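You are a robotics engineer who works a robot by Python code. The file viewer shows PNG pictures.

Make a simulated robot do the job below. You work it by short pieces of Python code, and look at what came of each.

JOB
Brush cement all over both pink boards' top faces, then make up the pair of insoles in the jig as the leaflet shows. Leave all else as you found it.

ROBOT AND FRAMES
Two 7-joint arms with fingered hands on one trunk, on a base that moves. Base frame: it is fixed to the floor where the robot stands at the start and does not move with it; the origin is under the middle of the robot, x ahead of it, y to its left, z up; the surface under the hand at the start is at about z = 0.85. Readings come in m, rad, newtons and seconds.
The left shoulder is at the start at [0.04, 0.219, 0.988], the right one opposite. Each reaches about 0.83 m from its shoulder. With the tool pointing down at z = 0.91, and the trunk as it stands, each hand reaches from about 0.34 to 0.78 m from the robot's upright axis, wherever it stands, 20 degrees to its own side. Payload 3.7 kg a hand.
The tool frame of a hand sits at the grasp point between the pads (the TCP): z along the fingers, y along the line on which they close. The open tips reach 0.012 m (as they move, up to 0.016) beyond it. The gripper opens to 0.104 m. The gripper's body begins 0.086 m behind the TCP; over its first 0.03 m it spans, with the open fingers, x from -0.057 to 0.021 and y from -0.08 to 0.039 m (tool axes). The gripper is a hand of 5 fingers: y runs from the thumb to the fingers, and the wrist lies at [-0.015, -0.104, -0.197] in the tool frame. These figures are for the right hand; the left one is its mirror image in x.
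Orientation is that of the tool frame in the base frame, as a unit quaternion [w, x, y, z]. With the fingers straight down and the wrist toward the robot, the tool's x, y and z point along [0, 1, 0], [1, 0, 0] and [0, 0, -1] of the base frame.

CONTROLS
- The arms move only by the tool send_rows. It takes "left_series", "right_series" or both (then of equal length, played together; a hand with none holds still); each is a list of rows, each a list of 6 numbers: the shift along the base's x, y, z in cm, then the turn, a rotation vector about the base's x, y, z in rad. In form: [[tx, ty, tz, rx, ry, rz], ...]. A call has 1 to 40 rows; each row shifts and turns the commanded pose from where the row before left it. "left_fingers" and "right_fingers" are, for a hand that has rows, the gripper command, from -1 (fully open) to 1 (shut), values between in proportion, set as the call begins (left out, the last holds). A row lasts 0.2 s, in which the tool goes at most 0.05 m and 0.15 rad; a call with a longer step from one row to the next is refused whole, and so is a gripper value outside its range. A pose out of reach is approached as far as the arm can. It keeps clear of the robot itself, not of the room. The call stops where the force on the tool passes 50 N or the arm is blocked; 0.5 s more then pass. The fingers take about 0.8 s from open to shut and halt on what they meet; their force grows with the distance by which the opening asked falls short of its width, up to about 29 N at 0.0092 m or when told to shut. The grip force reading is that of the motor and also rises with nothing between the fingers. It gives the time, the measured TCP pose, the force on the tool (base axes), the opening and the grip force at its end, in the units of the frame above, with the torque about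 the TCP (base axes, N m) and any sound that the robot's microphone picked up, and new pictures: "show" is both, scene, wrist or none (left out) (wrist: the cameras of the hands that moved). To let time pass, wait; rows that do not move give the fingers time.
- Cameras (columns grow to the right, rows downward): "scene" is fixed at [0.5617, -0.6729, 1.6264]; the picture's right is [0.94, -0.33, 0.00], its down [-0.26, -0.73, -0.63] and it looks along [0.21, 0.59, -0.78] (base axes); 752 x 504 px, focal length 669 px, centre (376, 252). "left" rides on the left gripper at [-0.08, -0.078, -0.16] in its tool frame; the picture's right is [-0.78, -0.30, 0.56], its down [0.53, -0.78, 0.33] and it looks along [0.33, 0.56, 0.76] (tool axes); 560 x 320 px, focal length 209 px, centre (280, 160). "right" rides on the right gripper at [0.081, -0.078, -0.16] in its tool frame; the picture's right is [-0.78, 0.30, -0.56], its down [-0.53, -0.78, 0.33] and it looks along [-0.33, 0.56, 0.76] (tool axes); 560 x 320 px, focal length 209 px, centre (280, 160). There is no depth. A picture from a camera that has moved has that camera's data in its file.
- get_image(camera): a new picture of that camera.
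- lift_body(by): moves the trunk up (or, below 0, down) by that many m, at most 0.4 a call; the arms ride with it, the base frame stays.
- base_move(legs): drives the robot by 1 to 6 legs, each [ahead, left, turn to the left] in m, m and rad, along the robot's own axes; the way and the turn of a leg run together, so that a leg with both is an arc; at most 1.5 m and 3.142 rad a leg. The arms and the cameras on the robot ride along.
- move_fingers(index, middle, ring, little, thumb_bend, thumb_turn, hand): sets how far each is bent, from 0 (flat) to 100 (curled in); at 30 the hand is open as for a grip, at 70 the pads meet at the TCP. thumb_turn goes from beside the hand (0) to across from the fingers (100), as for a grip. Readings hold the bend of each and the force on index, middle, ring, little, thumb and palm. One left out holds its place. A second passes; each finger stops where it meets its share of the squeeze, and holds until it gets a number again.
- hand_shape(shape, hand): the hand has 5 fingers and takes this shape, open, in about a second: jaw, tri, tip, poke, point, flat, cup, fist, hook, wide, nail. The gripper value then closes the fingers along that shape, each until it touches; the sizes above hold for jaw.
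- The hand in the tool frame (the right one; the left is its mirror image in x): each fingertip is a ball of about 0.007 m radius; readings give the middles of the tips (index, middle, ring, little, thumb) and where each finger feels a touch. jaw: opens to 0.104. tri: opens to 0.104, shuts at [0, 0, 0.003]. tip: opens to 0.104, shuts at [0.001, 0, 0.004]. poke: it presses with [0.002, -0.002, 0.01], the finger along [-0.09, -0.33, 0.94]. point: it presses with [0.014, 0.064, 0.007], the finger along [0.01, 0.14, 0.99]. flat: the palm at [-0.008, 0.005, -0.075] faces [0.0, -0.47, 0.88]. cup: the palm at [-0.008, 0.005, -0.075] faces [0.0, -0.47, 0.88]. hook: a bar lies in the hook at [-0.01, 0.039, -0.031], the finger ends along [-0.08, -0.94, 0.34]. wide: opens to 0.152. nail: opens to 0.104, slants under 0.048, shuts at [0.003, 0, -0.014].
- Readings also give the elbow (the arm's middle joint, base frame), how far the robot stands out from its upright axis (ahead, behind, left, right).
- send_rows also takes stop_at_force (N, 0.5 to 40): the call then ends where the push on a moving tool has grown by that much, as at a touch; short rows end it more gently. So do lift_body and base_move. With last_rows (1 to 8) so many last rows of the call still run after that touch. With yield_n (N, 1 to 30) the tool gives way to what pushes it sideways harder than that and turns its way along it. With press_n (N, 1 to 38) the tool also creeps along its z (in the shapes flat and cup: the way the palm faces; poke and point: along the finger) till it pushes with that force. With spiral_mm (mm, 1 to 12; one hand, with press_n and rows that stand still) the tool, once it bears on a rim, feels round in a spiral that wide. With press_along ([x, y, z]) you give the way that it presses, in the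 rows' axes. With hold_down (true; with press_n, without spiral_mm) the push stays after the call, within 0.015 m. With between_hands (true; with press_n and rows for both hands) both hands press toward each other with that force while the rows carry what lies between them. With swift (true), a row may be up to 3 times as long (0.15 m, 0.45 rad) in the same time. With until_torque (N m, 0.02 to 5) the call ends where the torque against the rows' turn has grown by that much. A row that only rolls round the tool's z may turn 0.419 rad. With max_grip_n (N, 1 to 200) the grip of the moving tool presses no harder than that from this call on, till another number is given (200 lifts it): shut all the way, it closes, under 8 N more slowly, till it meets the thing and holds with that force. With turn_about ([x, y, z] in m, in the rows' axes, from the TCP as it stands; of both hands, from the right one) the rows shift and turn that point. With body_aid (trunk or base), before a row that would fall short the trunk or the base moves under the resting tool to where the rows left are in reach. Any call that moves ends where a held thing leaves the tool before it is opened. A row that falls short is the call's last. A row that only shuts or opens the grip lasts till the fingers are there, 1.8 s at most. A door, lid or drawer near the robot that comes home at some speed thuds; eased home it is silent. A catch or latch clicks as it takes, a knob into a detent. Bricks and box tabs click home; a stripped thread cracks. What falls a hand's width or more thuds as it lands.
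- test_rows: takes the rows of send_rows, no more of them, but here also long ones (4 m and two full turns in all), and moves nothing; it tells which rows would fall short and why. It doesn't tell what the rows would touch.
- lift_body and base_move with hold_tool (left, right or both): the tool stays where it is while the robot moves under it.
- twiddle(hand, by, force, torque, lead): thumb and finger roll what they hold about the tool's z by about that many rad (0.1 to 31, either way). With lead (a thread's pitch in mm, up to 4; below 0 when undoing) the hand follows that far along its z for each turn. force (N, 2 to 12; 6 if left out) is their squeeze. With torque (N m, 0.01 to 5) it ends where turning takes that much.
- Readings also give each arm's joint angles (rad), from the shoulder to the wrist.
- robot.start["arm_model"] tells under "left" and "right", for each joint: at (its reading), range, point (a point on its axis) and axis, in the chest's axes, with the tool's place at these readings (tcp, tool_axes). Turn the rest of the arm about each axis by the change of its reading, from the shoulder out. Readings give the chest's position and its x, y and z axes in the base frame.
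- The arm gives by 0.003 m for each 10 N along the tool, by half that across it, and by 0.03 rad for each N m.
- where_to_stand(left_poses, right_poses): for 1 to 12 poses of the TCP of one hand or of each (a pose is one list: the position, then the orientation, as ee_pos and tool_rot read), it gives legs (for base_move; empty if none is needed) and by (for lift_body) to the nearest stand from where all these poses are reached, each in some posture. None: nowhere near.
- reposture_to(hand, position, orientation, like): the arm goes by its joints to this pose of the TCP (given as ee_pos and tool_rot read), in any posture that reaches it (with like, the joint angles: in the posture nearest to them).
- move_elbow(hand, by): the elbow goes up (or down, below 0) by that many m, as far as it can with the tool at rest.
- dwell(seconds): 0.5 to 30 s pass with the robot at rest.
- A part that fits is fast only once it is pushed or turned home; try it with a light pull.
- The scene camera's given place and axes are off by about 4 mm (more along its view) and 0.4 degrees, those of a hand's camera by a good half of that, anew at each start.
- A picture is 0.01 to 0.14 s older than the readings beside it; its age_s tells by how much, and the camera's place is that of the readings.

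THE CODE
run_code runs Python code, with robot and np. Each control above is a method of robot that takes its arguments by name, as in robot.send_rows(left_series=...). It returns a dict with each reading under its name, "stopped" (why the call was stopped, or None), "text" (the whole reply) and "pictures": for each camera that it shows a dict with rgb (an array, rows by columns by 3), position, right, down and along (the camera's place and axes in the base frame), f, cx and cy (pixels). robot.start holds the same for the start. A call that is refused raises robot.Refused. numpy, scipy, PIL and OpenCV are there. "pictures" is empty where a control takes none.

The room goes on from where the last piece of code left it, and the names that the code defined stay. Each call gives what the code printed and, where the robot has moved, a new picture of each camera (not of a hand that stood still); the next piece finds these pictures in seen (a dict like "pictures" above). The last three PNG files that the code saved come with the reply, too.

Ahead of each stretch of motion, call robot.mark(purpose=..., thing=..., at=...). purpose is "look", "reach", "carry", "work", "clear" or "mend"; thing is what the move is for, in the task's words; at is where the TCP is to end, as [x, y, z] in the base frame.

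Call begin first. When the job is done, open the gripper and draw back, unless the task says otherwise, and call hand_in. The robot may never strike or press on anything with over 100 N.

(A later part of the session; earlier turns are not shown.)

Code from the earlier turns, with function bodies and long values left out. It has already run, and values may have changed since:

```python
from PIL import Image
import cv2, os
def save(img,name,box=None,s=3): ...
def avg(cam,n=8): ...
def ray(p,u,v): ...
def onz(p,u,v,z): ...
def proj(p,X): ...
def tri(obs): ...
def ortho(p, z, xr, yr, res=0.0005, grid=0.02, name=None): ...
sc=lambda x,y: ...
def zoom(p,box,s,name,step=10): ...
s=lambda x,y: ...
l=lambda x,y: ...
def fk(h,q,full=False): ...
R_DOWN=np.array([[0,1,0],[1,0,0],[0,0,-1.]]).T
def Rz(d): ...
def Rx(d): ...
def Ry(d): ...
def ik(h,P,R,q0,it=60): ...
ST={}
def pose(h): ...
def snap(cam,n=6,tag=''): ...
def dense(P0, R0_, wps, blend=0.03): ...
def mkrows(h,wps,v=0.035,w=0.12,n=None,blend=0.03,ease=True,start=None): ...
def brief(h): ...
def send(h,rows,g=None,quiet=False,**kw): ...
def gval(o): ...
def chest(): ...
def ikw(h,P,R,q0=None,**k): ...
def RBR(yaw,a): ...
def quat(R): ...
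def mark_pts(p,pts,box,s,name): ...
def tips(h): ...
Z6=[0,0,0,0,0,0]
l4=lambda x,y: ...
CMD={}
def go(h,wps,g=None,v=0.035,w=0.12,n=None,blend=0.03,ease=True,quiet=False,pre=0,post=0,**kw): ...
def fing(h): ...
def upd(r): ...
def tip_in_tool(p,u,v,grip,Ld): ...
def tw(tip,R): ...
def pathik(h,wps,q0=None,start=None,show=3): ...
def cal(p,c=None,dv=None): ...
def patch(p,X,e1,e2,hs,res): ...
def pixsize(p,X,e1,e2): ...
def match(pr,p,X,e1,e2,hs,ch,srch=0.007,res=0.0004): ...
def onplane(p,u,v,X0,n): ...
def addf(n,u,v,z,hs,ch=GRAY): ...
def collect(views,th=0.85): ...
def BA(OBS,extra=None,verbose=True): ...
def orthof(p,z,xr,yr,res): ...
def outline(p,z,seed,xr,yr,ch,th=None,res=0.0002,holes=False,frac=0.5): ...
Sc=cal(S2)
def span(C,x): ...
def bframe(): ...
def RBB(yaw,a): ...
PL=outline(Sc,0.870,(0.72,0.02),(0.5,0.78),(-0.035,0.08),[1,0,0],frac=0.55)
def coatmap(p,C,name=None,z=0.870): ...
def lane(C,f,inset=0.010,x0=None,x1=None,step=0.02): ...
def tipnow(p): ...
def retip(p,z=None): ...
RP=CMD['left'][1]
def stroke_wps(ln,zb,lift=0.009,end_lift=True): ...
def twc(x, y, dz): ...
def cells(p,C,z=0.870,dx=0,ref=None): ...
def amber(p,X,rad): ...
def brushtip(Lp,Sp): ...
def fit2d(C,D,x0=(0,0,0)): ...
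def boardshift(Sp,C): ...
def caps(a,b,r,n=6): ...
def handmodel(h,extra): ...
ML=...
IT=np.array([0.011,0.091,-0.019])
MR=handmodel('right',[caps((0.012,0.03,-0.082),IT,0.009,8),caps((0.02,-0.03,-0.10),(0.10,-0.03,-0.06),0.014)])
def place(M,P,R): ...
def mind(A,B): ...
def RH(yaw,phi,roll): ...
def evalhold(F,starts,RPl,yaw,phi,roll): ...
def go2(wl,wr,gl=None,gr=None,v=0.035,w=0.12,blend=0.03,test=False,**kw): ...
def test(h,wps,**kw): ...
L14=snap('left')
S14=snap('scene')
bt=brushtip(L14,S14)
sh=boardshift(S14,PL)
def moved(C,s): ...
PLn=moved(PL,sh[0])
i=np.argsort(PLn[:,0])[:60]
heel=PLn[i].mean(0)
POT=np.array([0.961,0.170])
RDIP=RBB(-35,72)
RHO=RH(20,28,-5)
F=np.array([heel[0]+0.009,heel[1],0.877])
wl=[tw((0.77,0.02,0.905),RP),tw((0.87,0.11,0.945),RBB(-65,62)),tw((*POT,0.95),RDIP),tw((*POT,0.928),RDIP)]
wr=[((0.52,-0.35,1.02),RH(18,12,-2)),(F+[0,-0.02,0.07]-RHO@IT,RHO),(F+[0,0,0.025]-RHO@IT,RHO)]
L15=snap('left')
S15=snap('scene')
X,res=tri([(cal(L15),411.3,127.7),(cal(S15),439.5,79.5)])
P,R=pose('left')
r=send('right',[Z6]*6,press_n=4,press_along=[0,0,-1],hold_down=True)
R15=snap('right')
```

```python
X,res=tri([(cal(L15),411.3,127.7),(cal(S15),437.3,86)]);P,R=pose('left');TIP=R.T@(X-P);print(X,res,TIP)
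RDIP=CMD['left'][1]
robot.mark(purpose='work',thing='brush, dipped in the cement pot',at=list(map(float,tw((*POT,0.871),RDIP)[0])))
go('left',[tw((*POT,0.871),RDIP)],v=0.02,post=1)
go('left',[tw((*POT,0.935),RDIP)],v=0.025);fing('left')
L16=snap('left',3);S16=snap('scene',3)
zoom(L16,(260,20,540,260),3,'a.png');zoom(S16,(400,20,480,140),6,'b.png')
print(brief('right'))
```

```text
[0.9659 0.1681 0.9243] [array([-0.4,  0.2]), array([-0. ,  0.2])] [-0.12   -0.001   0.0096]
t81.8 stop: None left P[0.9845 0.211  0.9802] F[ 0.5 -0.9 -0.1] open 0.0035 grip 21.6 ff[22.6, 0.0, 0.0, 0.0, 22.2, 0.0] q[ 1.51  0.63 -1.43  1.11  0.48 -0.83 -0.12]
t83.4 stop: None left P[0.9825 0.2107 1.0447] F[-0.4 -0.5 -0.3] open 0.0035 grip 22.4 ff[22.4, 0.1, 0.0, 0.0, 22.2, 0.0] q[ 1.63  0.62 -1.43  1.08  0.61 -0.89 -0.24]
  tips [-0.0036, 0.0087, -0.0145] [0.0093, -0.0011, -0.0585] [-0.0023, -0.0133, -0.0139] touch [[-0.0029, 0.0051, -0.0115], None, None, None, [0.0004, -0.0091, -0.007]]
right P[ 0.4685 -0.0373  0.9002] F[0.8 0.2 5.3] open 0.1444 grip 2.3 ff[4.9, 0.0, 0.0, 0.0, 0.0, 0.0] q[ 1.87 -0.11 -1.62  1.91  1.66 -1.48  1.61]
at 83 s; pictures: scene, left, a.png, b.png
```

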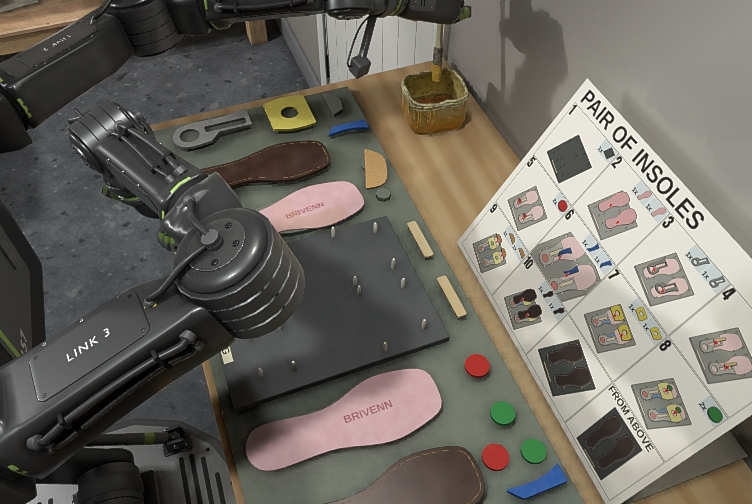

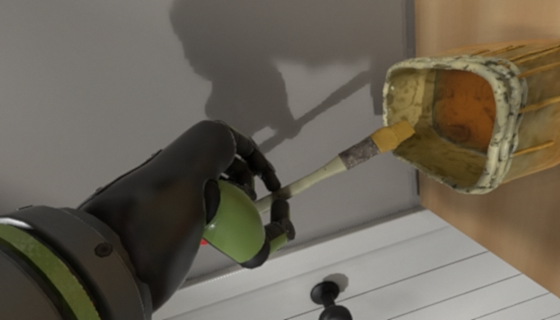

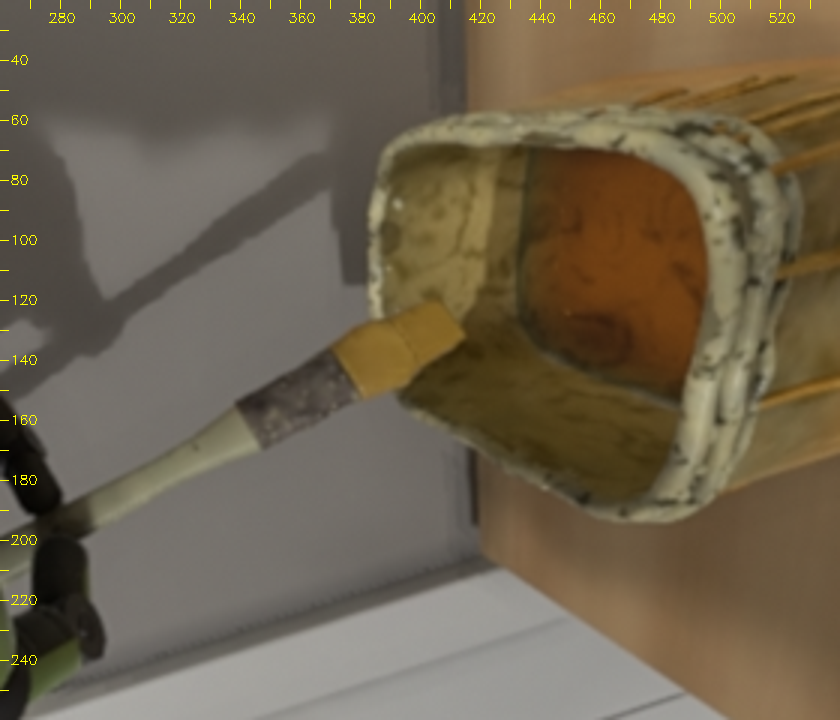

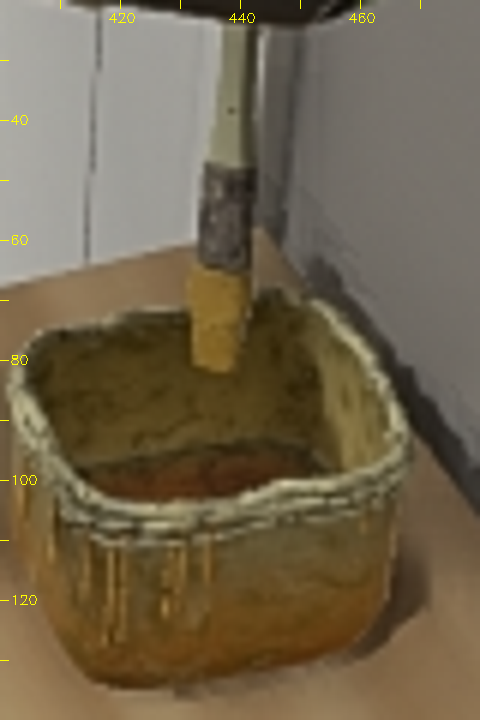

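```python
GR=np.array([-0.003,-0.002,-0.012])
RP=RBR(-100,43)@np.stack([[1,0,0],[0,1,0],[0,0,1.]],1)
ln=lane(PLn,0.85,0.011,x0=0.562);print(np.array(ln))
robot.mark(purpose='work',thing='brush cement on the left pink board',at=list(map(float,tw((*ln[0],0.87),RP)[0])))
w2=[tw((POT[0]-0.006,POT[1]-0.003,0.948),RDIP),tw((0.86,0.10,0.945),RBR(-68,54)),tw((0.66,0.03,0.905),RP),tw((ln[0][0]+0.012,ln[0][1],0.882),RP)]
B=place(MR,*pose('right'));print(mind(place(ML,*twc(*ln[0],-0.02)),B),mind(place(ML,*twc(0.562,-0.01,-0.02)),B))
test('left',w2)
r=go('left',w2,v=0.035,w=0.11,blend=0.04,g=1.0,max_grip_n=14);fing('left');print(brief('right'))
L17=snap('left');R17=snap('right');S17=snap('scene')
def brushtip2(Lp,Sp,rad=22):
    Lp=cal(Lp);Sp=cal(Sp); X0=Lp['tcp']+Lp['R']@np.array([-0.106,0,-0.005])
    a,na=amber(Lp,X0,32);b,nb=amber(Sp,X0,rad); X,res=tri([(Lp,*a),(Sp,*b)]); c=Lp['R'].T@(X-Lp['tcp'])
    d=(c-GR)/np.linalg.norm(c-GR); return c+d*0.0155,np.abs(res).max(),na,nb
try: print(brushtip2(L17,R17))
except Exception as e: print(e)
zoom(L17,(240,0,560,260),4,'a.png');zoom(R17,(240,0,460,180),5,'b.png');
```

```text
[[0.562  0.0166]
 [0.5828 0.0196]
 [0.6036 0.0218]
 [0.6245 0.0246]
 [0.6453 0.0296]
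 [0.6661 0.036 ]
 [0.6869 0.0407]
 [0.7077 0.0432]
 [0.7286 0.0426]
 [0.7494 0.0409]
 [0.7702 0.035 ]]
0.035470203484376864 0.02877525157140632
every row is in reach
t87.2 stop: None left P[0.6514 0.0026 0.9685] F[-0.1  0.5 -0.7] open 0.0053 grip 14.1 ff[14.8, 0.1, 0.0, 0.0, 13.8, 0.0] q[ 1.46  1.23 -1.28  2.27  1.62 -0.79 -0.94]
  tips [-0.0035, 0.0098, -0.013] [0.0093, -0.0011, -0.0585] [-0.0028, -0.0131, -0.0151] touch [[-0.003, 0.0055, -0.0112], None, None, None, [0.0007, -0.0088, -0.0081]]
right P[ 0.4682 -0.0371  0.9005] F[1.4 1.3 4.5] open 0.1444 grip 2.6 ff[4.6, 0.1, 0.0, 0.0, 0.1, 0.0] q[ 1.87 -0.11 -1.63  1.91  1.66 -1.48  1.61]
(array([-0.1158, -0.003 ,  0.0149]), np.float64(0.4), np.int32(697), np.int32(370))
at 87 s; pictures: scene, left, a.png, b.png
```

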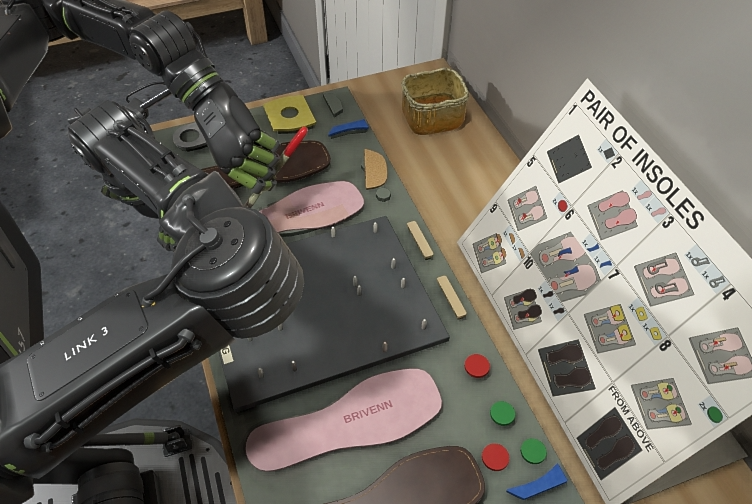

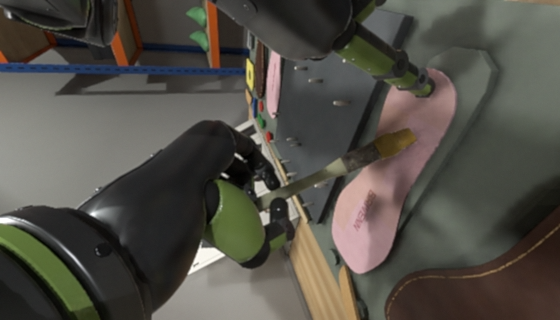

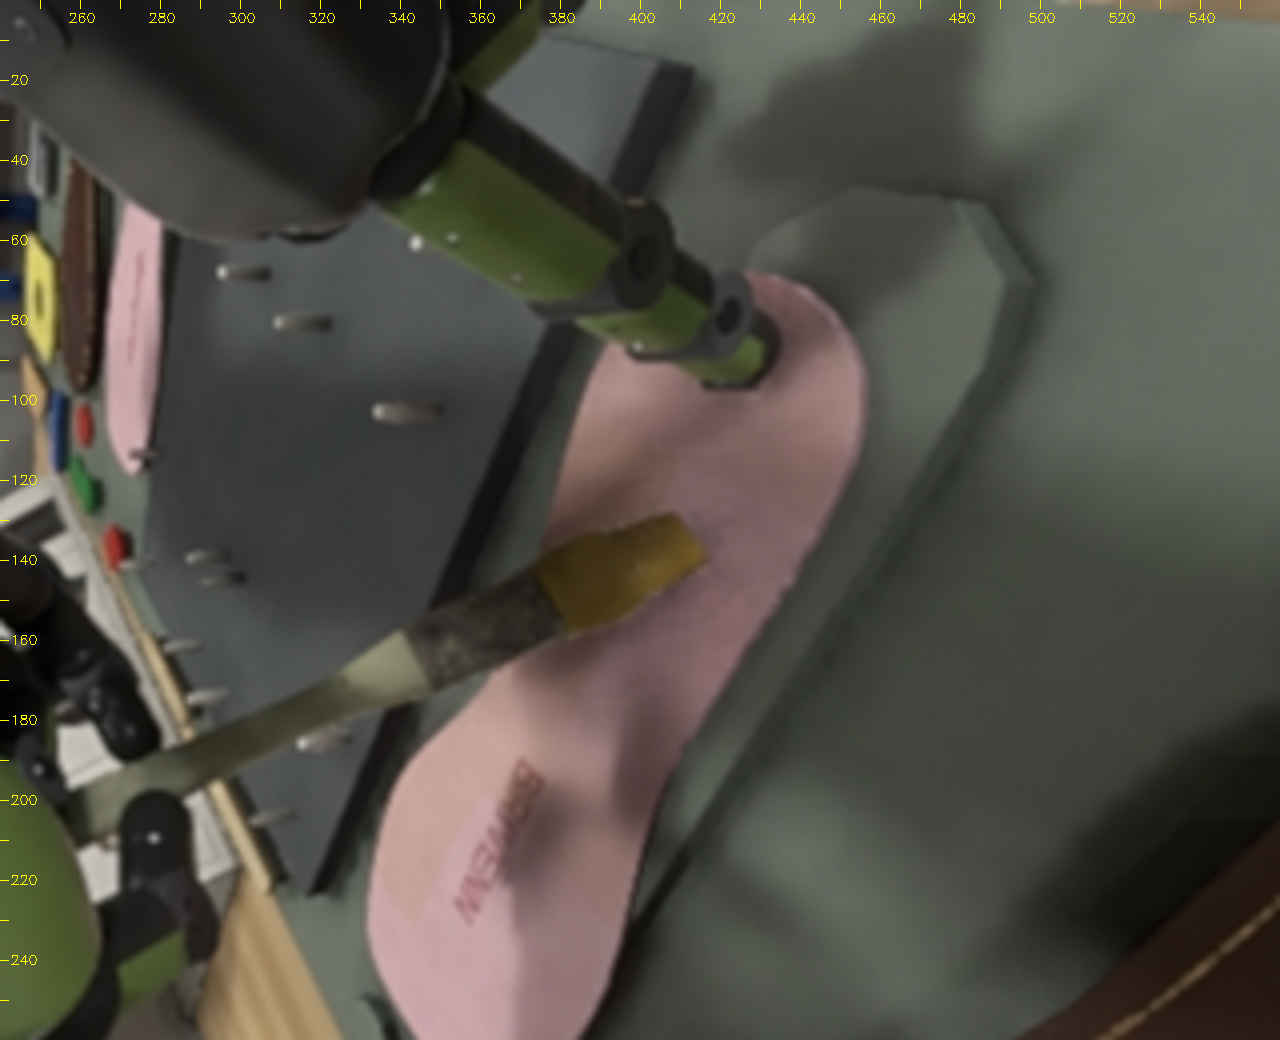

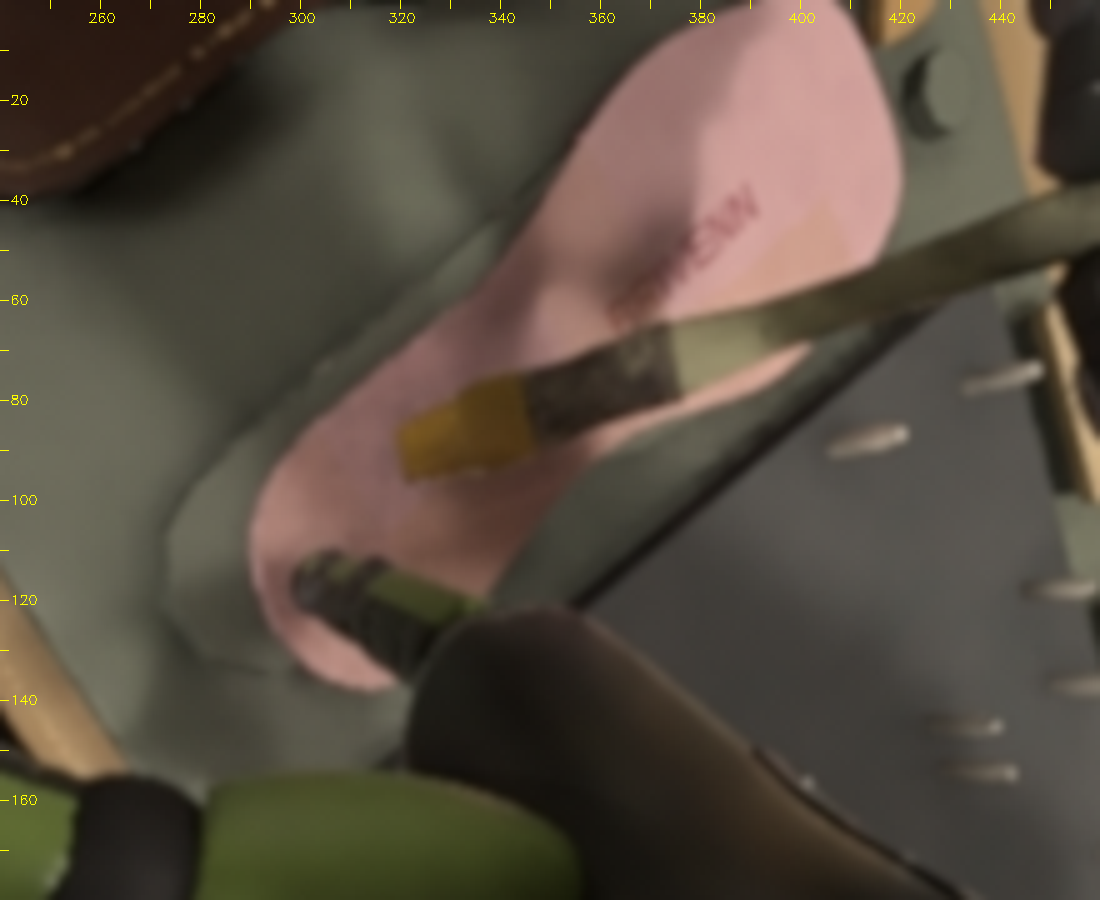

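```python
TIP=np.array([-0.1158,-0.003,0.0149]);LB=0.1165
def twc(x,y,dz):
    T=np.array([GR[0]-np.sqrt(LB**2-(dz-GR[2])**2),TIP[1],dz]); return (np.array([x,y,0.870])-RP@T,RP)
DZ=-0.018
ln=lane(PLn,0.85,0.011,x0=0.558)
r=go('left',[twc(x,y,DZ) for x,y in ln]+[tw((ln[-1][0]+0.012,ln[-1][1],0.878),RP)],v=0.010,blend=0.003);fing('left');print(brief('right'))
L18=snap('left');R18=snap('right');S18=snap('scene')
print(brushtip2(L18,S18,14))
kR0=cells(R15,PLn)[0];kR=cells(R18,PLn)[0];print(np.c_[kR0,kR].round(3))
Image.fromarray(np.hstack([coatmap(R18,PLn),coatmap(S18,PLn)])).save('a.png')
```

```text
t93.7 stop: None left P[0.854  0.019  0.9673] F[-0.2  0.3  0.2] open 0.0066 grip 14.3 ff[13.3, 0.0, 0.0, 0.0, 13.4, 0.1] q[ 1.49  0.79 -1.29  1.4   1.91 -0.92 -1.52]
  tips [-0.0048, 0.0109, -0.0128] [0.0093, -0.0011, -0.0585] [-0.0037, -0.013, -0.0157] touch [[-0.003, 0.0063, -0.0095], None, None, None, [-0.0049, -0.0086, -0.0086]]
right P[ 0.4681 -0.0385  0.9011] F[0.2 0.6 4.7] open 0.1443 grip 1.9 ff[4.4, 0.0, 0.0, 0.0, 0.1, 0.1] q[ 1.87 -0.11 -1.62  1.91  1.66 -1.48  1.61]
(array([-0.1215, -0.008 , -0.0181]), np.float64(1.1), np.int32(1211), np.int32(98))
[[0.029 0.03  0.033 0.03 ]
 [0.025 0.084 0.026 0.084]
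 [0.028 0.088 0.029 0.087]
 [0.062 0.083 0.062 0.085]
 [0.029 0.086 0.03  0.091]
 [0.03  0.112 0.068 0.111]
 [0.068 0.166 0.068 0.159]]
at 94 s; pictures: scene, left, a.png
```

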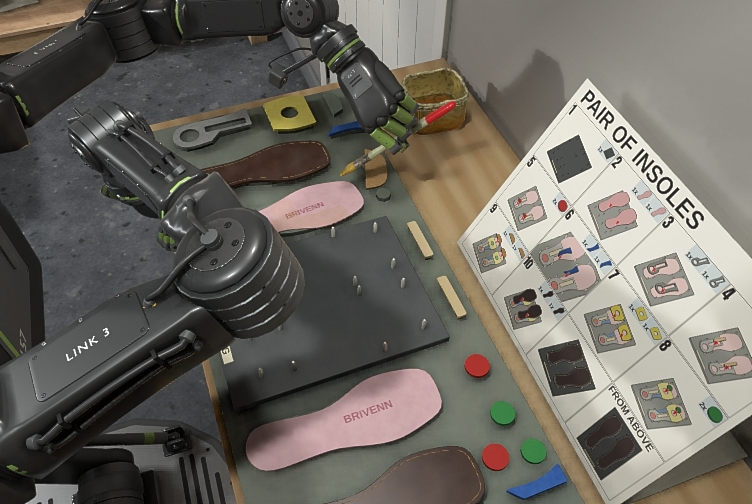

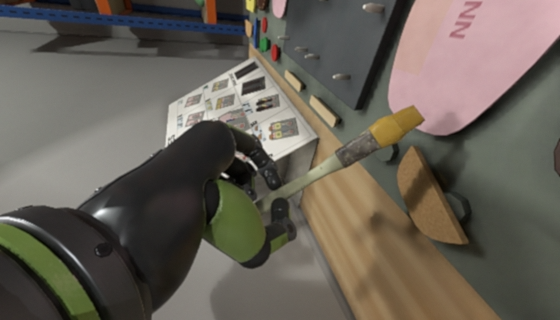

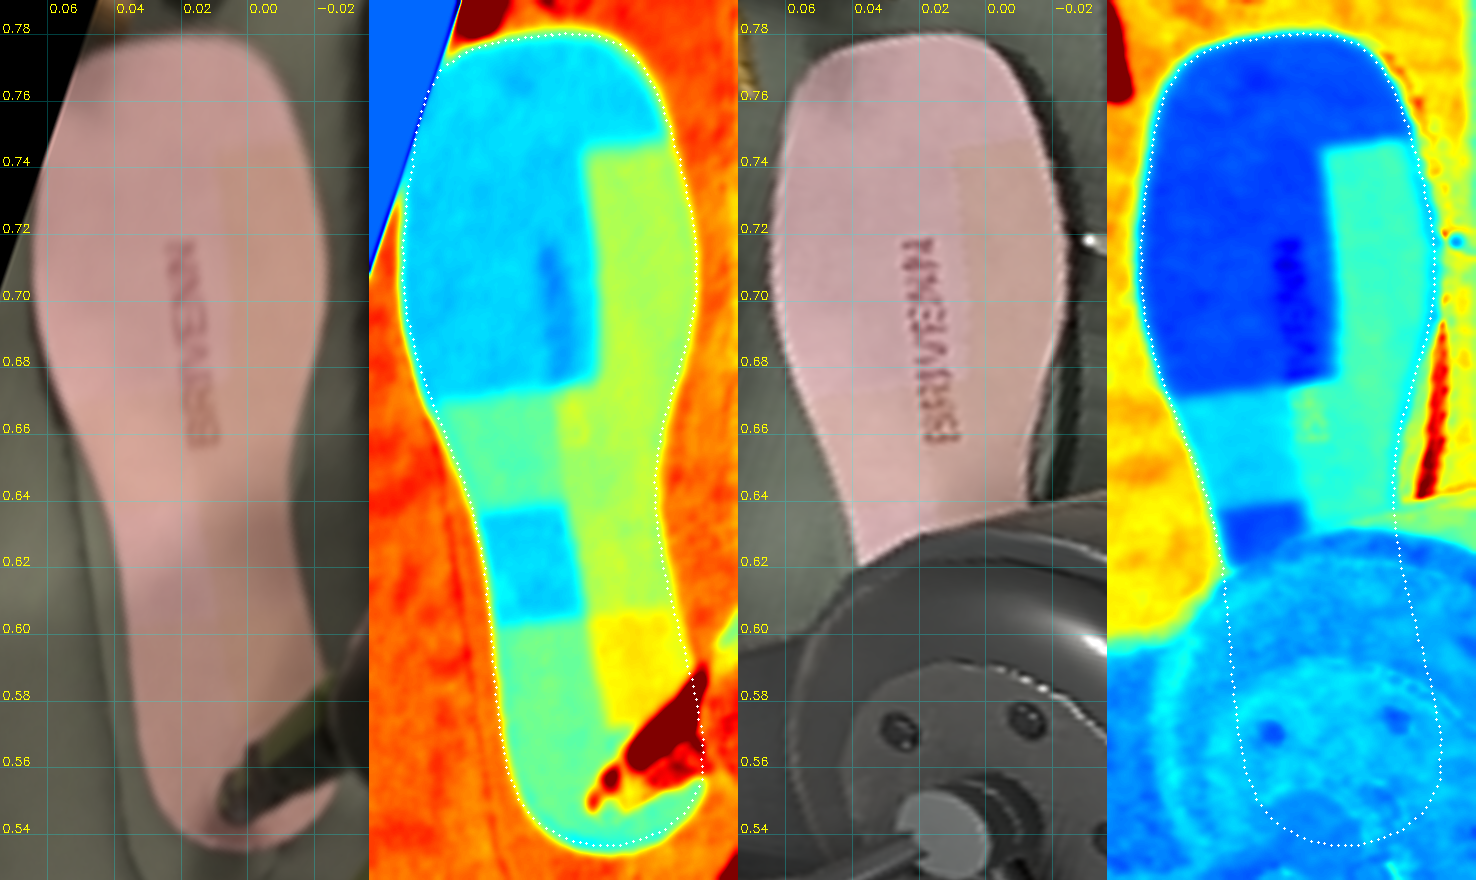

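```python
CLv=outline(Sc,0.870,(0.70,0.14),(0.5,0.775),(0.08,0.205),[1,-1,0],frac=0.45)
print(CLv.min(0),CLv.max(0))
TIP=np.array([-0.1200,-0.008,-0.018]);GR=np.array([-0.004,-0.001,-0.010])
yaw=-30; dv=Rz(yaw)@np.array([0,1,0.]); T0=np.array([0.588,-0.021,0.876])
RL=RBB(yaw,-1.0); Pset=T0-RL@TIP
print(Pset,RL@GR+Pset,T0+0.213*dv)
im=ortho(cal(S14),0.870,(0.5,0.8),(-0.08,0.22),0.0003,0.02)
def dot(im,x,y,r,c,xr=0.8,yr=0.22,res=0.0003): cv2.circle(im,(int((yr-y)/res),int((xr-x)/res)),max(1,int(r/res)),c,1)
for t in np.linspace(0,0.213,22): dot(im,*(T0+t*dv)[:2],0.003,(255,255,0))
Pg=T0+0.108*dv; Rg=Rz(yaw)@R_DOWN
for t,rr in(((-0.006,0.022),.007),((0.011,0.022),.007),((0.027,0.023),.007),((0,-0.023),.0095)): dot(im,*(Pg+Rg@[t[0],t[1],0])[:2],rr,(255,0,0))
Image.fromarray(im).save('a.png')
B=place(MR,*pose('right'));print(mind(place(ML,Pset,RL),B),mind(place(ML,Pset+[0,0,0.04],RL),B))
print(ikw('left',Pset,RL))
```

```text
[0.515  0.0836] [0.7596 0.177 ]
[0.6491 0.0835 0.8642] [0.6462 0.0799 0.874 ] [0.6945 0.1635 0.876 ]
0.023529964368977842 0.028944866809209498
(array([ 1.4286,  1.2447, -1.4738,  2.242 ,  1.1091, -1.0496,  0.6211]), np.float64(2.0605533065130675e-16), np.float64(0.27122569901434224), array([0.3815, 0.3688, 1.0633]))
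at 94 s; pictures: a.png
```

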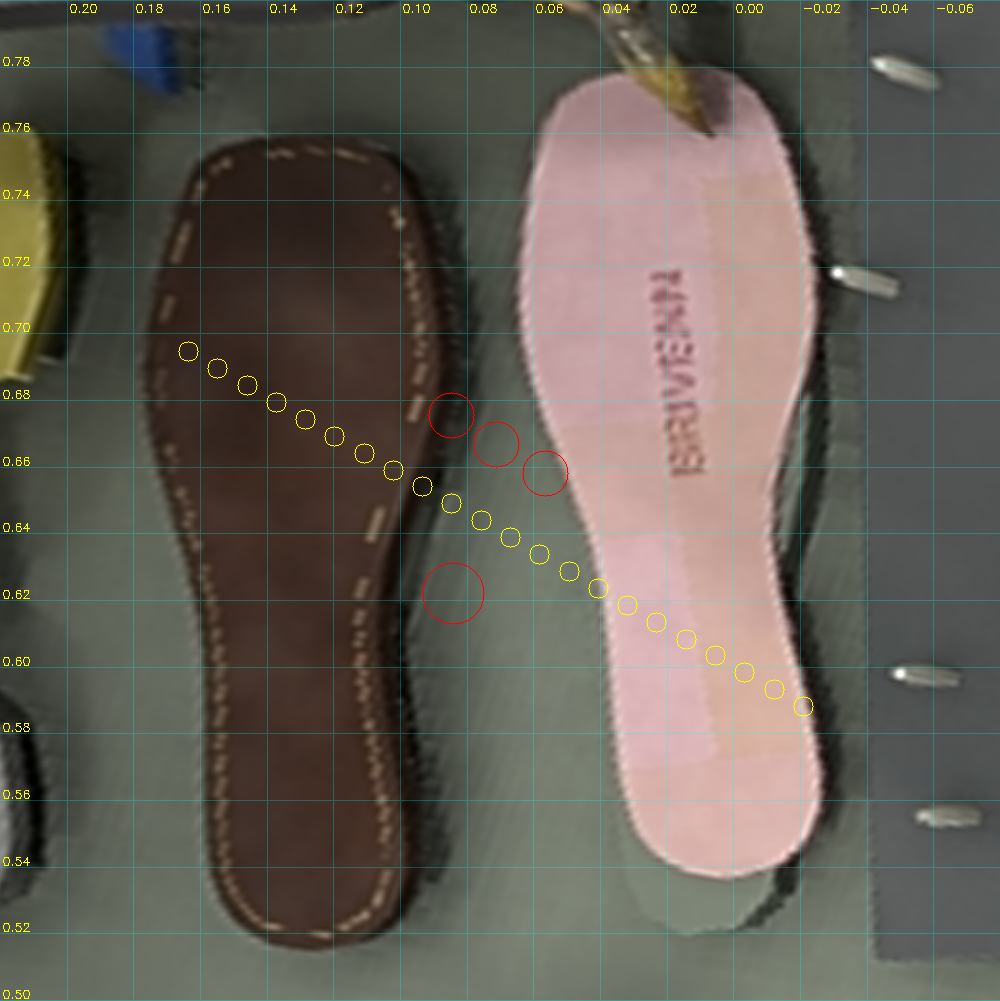

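```python
ims=[]
for yaw,T0 in((-25,(0.577,-0.024)),(-35,(0.568,-0.022))):
    T0=np.array([*T0,0.876]); dv=Rz(yaw)@np.array([0,1,0.])
    RL=RBB(yaw,-1.0); Pset=T0-RL@TIP
    im=ortho(cal(S14),0.870,(0.5,0.72),(-0.06,0.18),0.0003,0.02)
    for t in np.linspace(0,0.213,22): dot(im,*(T0+t*dv)[:2],0.003,(255,255,0),0.72,0.18)
    Pg=T0+0.104*dv; Rg=Rz(yaw)@R_DOWN
    for t,rr in(((-0.006,0.02),.007),((0.011,0.02),.007),((0.027,0.021),.007),((0,-0.021),.0095)): dot(im,*(Pg+Rg@[t[0],t[1],0])[:2],rr,(255,0,0),0.72,0.18)
    dot(im,0.546,0.002,0.007,(0,255,0),0.72,0.18)
    ims.append(im); print(yaw,mind(place(ML,Pset,RL),B),mind(place(ML,Pg,Rg),B),mind(place(ML,Pg+[0,0,0.04],Rg),B),ikw('left',Pg,Rg)[1:3])
Image.fromarray(np.hstack(ims)).save('a.png')
```

```text
-25 0.009343899057634608 0.005612595898196335 0.012739026173133841 (np.float64(3.0283581797117683e-16), np.float64(0.17213645411912726))
-35 0.018410955131412714 0.01703249935567147 0.023500506409204903 (np.float64(2.08372389229019e-16), np.float64(0.2433108949296754))
at 94 s; pictures: a.png
```

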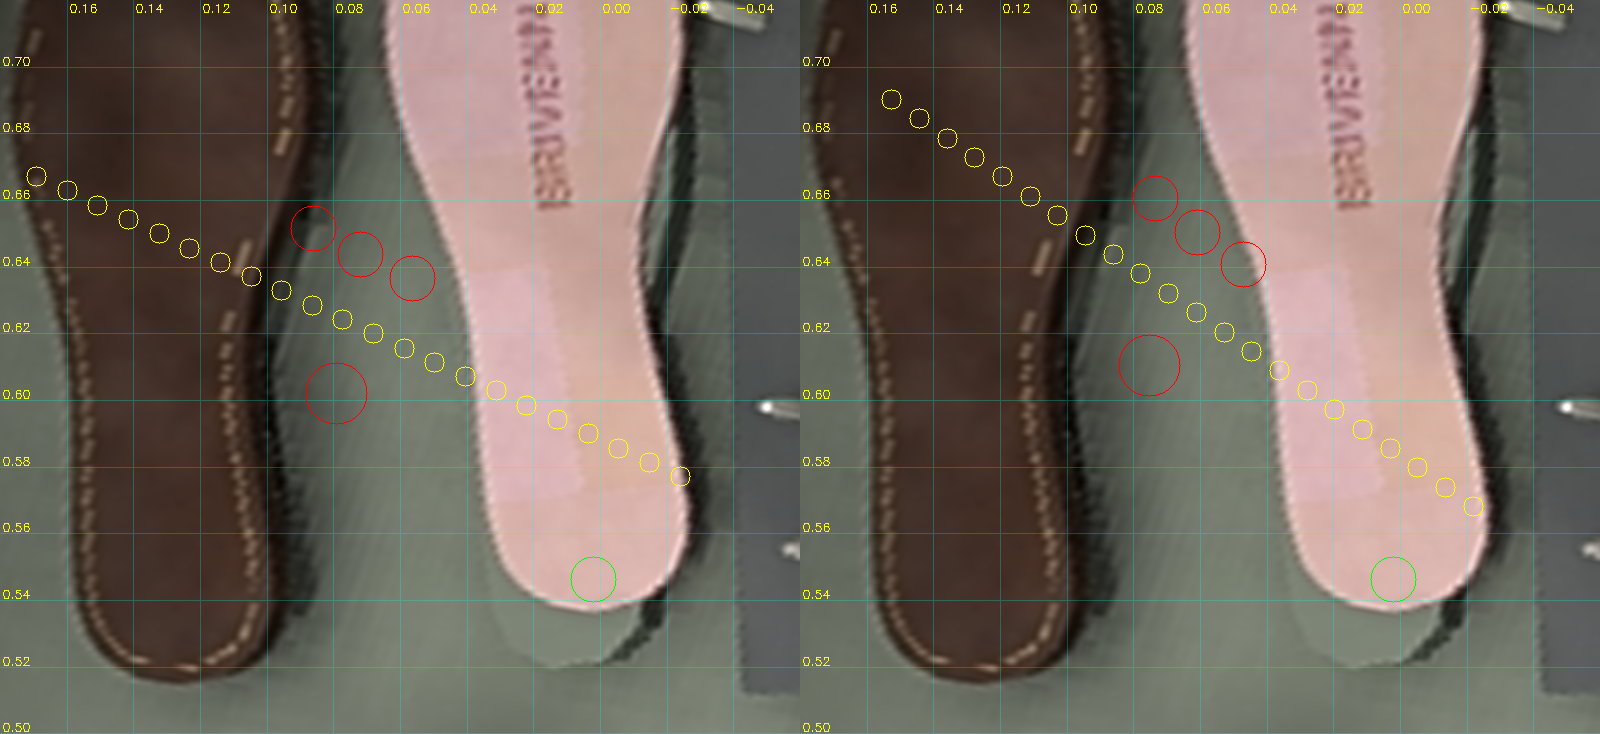

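```python
yaw=-35;T0=np.array([0.568,-0.020,0.876]); dv=Rz(yaw)@np.array([0,1,0.])
RL=RBB(yaw,0.0); Pset=T0-RL@TIP
robot.mark(purpose='mend',thing='brush, rested on the board to take a firmer grip',at=list(map(float,Pset)))
ws=[tw((0.74,0.02,0.90),RBB(-80,28)),tw(T0+[0.04,0.015,0.03],RL),tw(T0+[0.008,0.004,0.014],RL)]
test('left',ws)
r=go('left',ws,v=0.025,w=0.10,blend=0.02);fing('left');print(brief('right'))
L19=snap('left');R19=snap('right');S19=snap('scene')
print(brushtip2(L19,R19))
zoom(L19,(240,0,560,260),4,'a.png');zoom(S19,(60,40,340,260),5,'b.png');
```

```text
every row is in reach
t97.6 stop: None left P[0.6452 0.0827 0.8791] F[ 0.4  0.6 -1. ] open 0.0029 grip 14.2 ff[0.0, 0.0, 0.0, 0.0, 0.1, 0.0] q[ 1.53  1.26 -1.53  2.24  1.2  -1.03  0.52]
  tips [-0.0059, 0.0033, -0.0172] [0.0093, -0.0011, -0.0585] [-0.0038, -0.0084, -0.017] touch None
right P[ 0.4681 -0.0386  0.9011] F[0.3 1.3 4.8] open 0.1442 grip 1.9 ff[4.4, 0.1, 0.0, 0.1, 0.0, 0.0] q[ 1.87 -0.11 -1.62  1.91  1.66 -1.48  1.61]
(array([-0.1247, -0.0042, -0.0077]), np.float64(1.8), np.int32(941), np.int32(311))
at 98 s; pictures: scene, left, a.png, b.png
```

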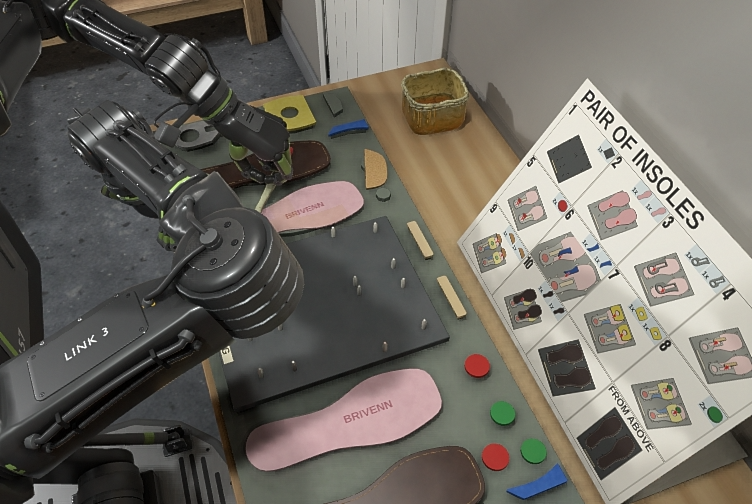

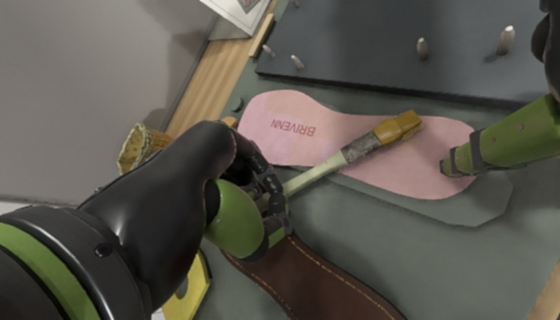

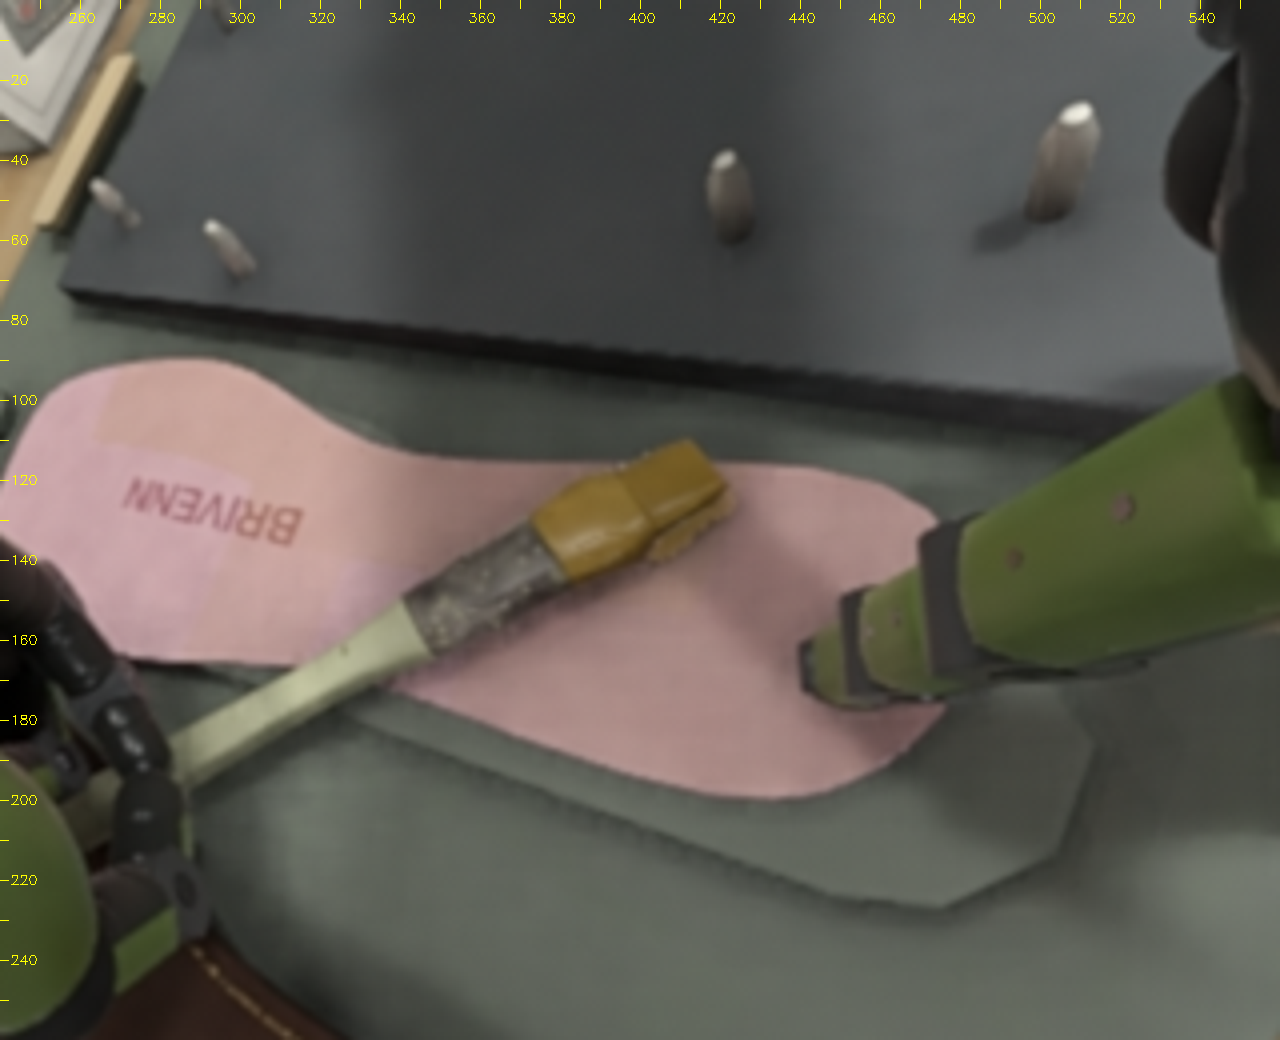

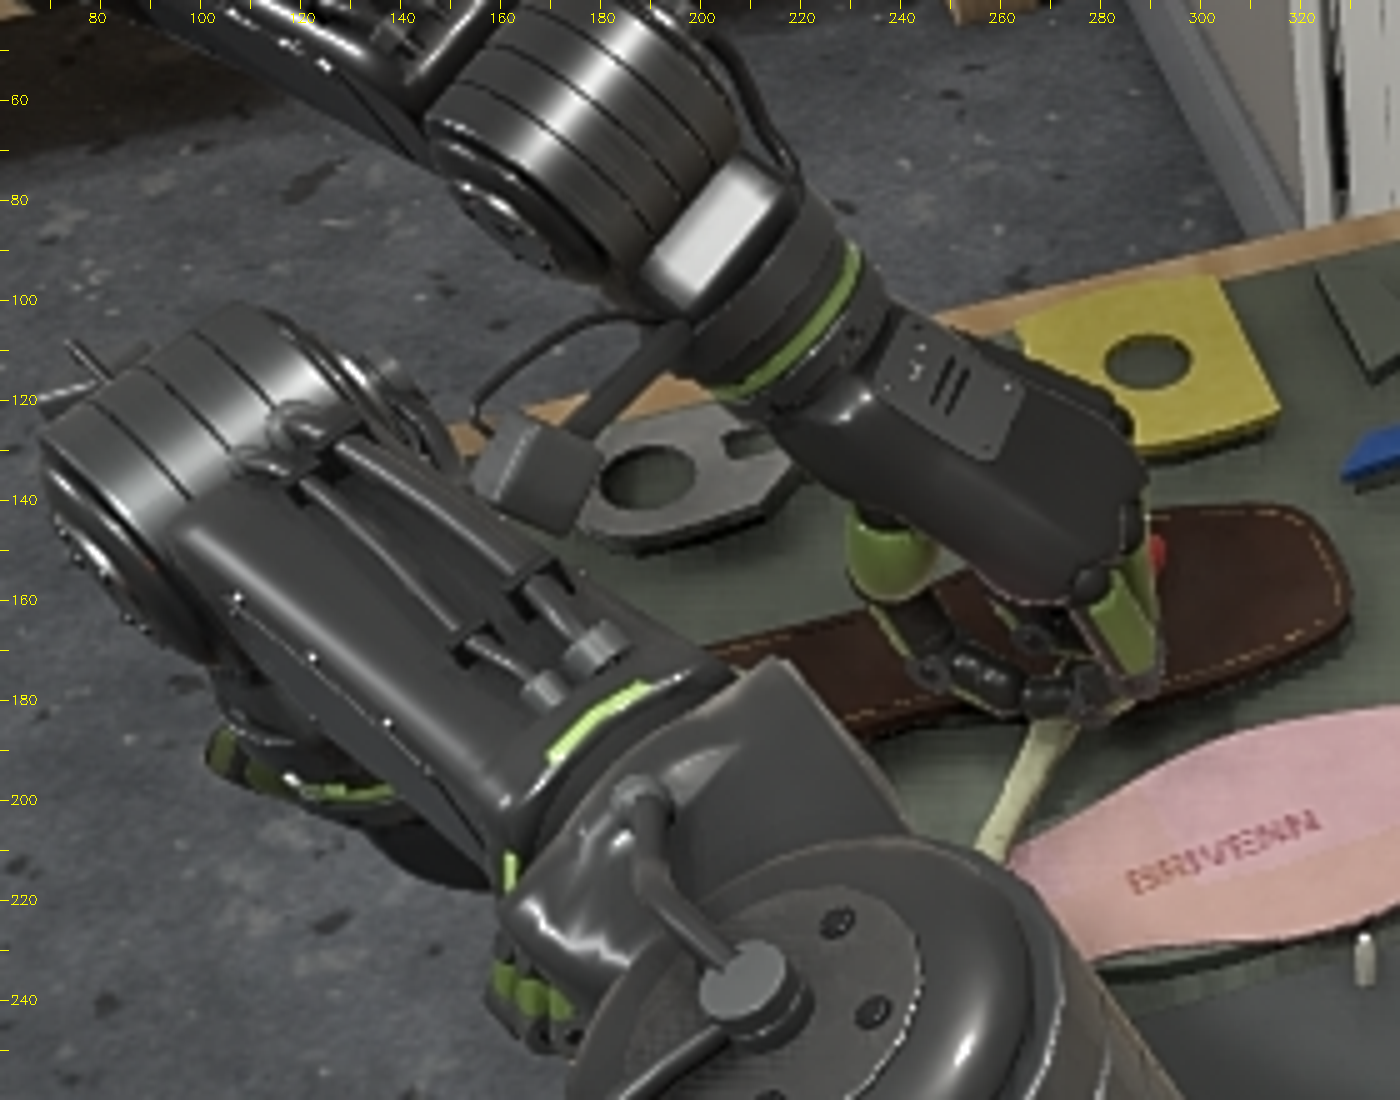

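```python
Lc=cal(L19)
a=onz(Lc,240+180/4,760/4,0.876);b=onz(Lc,240+415/4,628/4,0.877);t=onz(Lc,240+710/4,462/4,0.875);print(a,b,t)
dv=(a-t)*[1,1,0];dv/=np.linalg.norm(dv);yaw=np.degrees(np.arctan2(-dv[0],dv[1]));print(yaw)
Rg=Rz(yaw)@R_DOWN;Pg=t+0.113*dv;Pg[2]=0.872;print(Pg)
go('left',[(Pg+[0.004,0.004,0.033],Rg)],v=0.015)
r=upd(robot.hand_shape(shape='jaw',hand='left'));print(r['stopped'],ST['left_fingertips'],brief('right'))
robot.mark(purpose='reach',thing='brush',at=list(map(float,Pg)))
go('left',[(Pg+[0,0,0.02],Rg)],g=gval(0.03),v=0.004,max_grip_n=200);print(ST['left_fingertips'])
L20=snap('left');R20=snap('right');S20=snap('scene')
ims=[]
for p in (L20,R20,S20):
    im=ortho(cal(p),0.876,(0.54,0.72),(-0.04,0.16),0.0004,0.02)
    for tp in tips('left'): dot(im,tp[0],tp[1],0.007,(255,0,0),0.72,0.16,0.0004)
    ims.append(im)
Image.fromarray(np.hstack(ims)).save('a.png')
```

```text
[0.6496 0.0734 0.876 ] [0.6126 0.0235 0.877 ] [ 0.5796 -0.0237  0.875 ]
-35.76989970650549
[0.6457 0.068  0.872 ]
t98.9 stop: stopped in row 1 (left hand): the held thing left the tool; the commanded pose is now the measured one left P[0.6455 0.0825 0.8791] F[0.1 0.4 0.4] open 0.0000 grip 13.8 ff[0.0, 0.0, 0.0, 0.0, 0.1, 0.1] q[ 1.53  1.26 -1.53  2.24  1.2  -1.03  0.51]
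None [[-0.005, 0.0538, 0.0045], [0.0105, 0.0536, 0.0039], [0.0278, 0.0505, 0.0022], [0.0426, 0.0457, -0.0138], [0.0009, -0.0551, 0.0033]] right P[ 0.4677 -0.039   0.9013] F[-1.5 -0.6  4.9] open 0.1434 grip 2.1 ff[5.6, 0.0, 0.0, 0.1, 0.0, 0.1] q[ 1.87 -0.11 -1.62  1.91  1.66 -1.48  1.61]
t101.9 stop: None left P[0.6429 0.0706 0.8903] F[-0.1 -0.1  0.2] open 0.0310 grip 0.0 ff[0.0, 0.0, 0.0, 0.0, 0.0, 0.0] q[ 1.54  1.25 -1.51  2.21  1.34 -0.99  0.4 ]
[[-0.006, 0.0221, 0.004], [0.0112, 0.0224, 0.0036], [0.0269, 0.0237, 0.0007], [0.0424, 0.0253, -0.0117], [0.0003, -0.0225, 0.0036]]
at 102 s; pictures: scene, left, a.png
```

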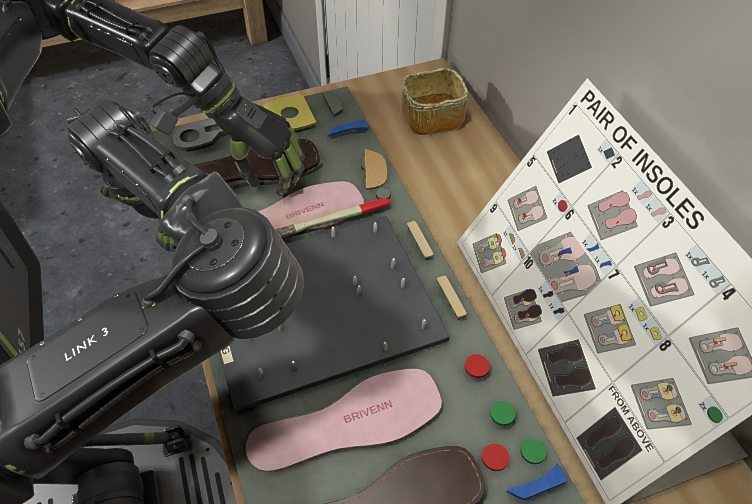

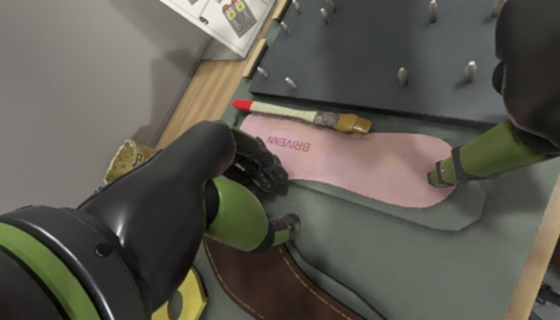

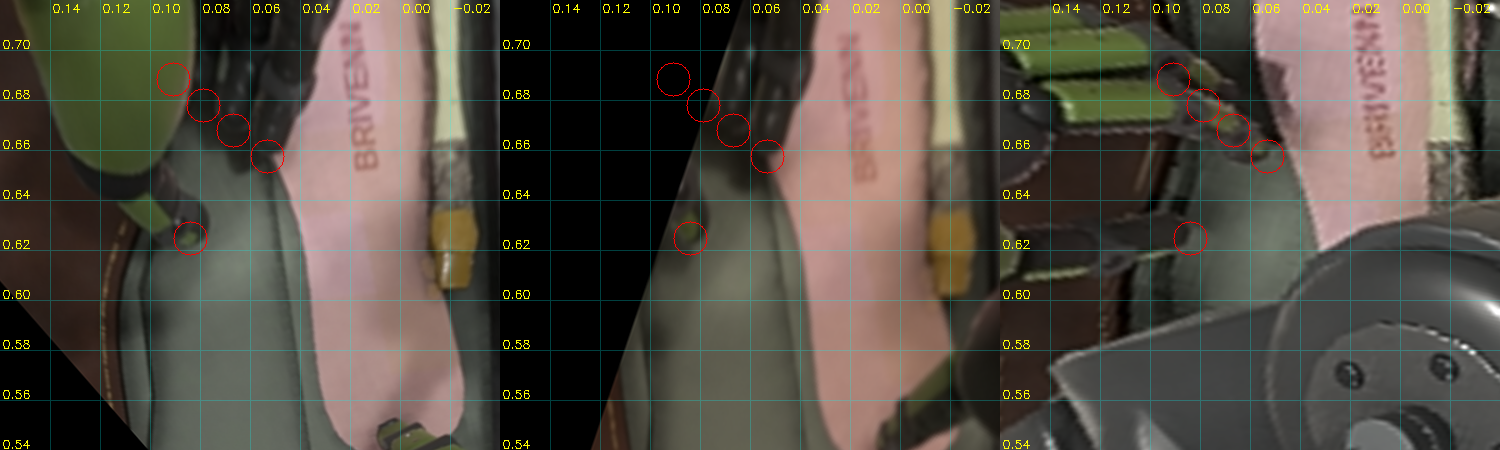

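```python
class Stop(Exception): pass
_go=go
def go(h,wps,ok=False,**kw):
    r=_go(h,wps,**kw)
    if r['stopped'] and not ok and 'stop_at_force' not in kw: raise Stop(r['stopped'])
    return r
zoom(L20,(210,70,400,170),8,'a.png');zoom(S20,(180,120,420,260),6,'b.png');zoom(R20,(280,0,470,150),7,'c.png')
```

```text
at 102 s; pictures: a.png, b.png, c.png
```

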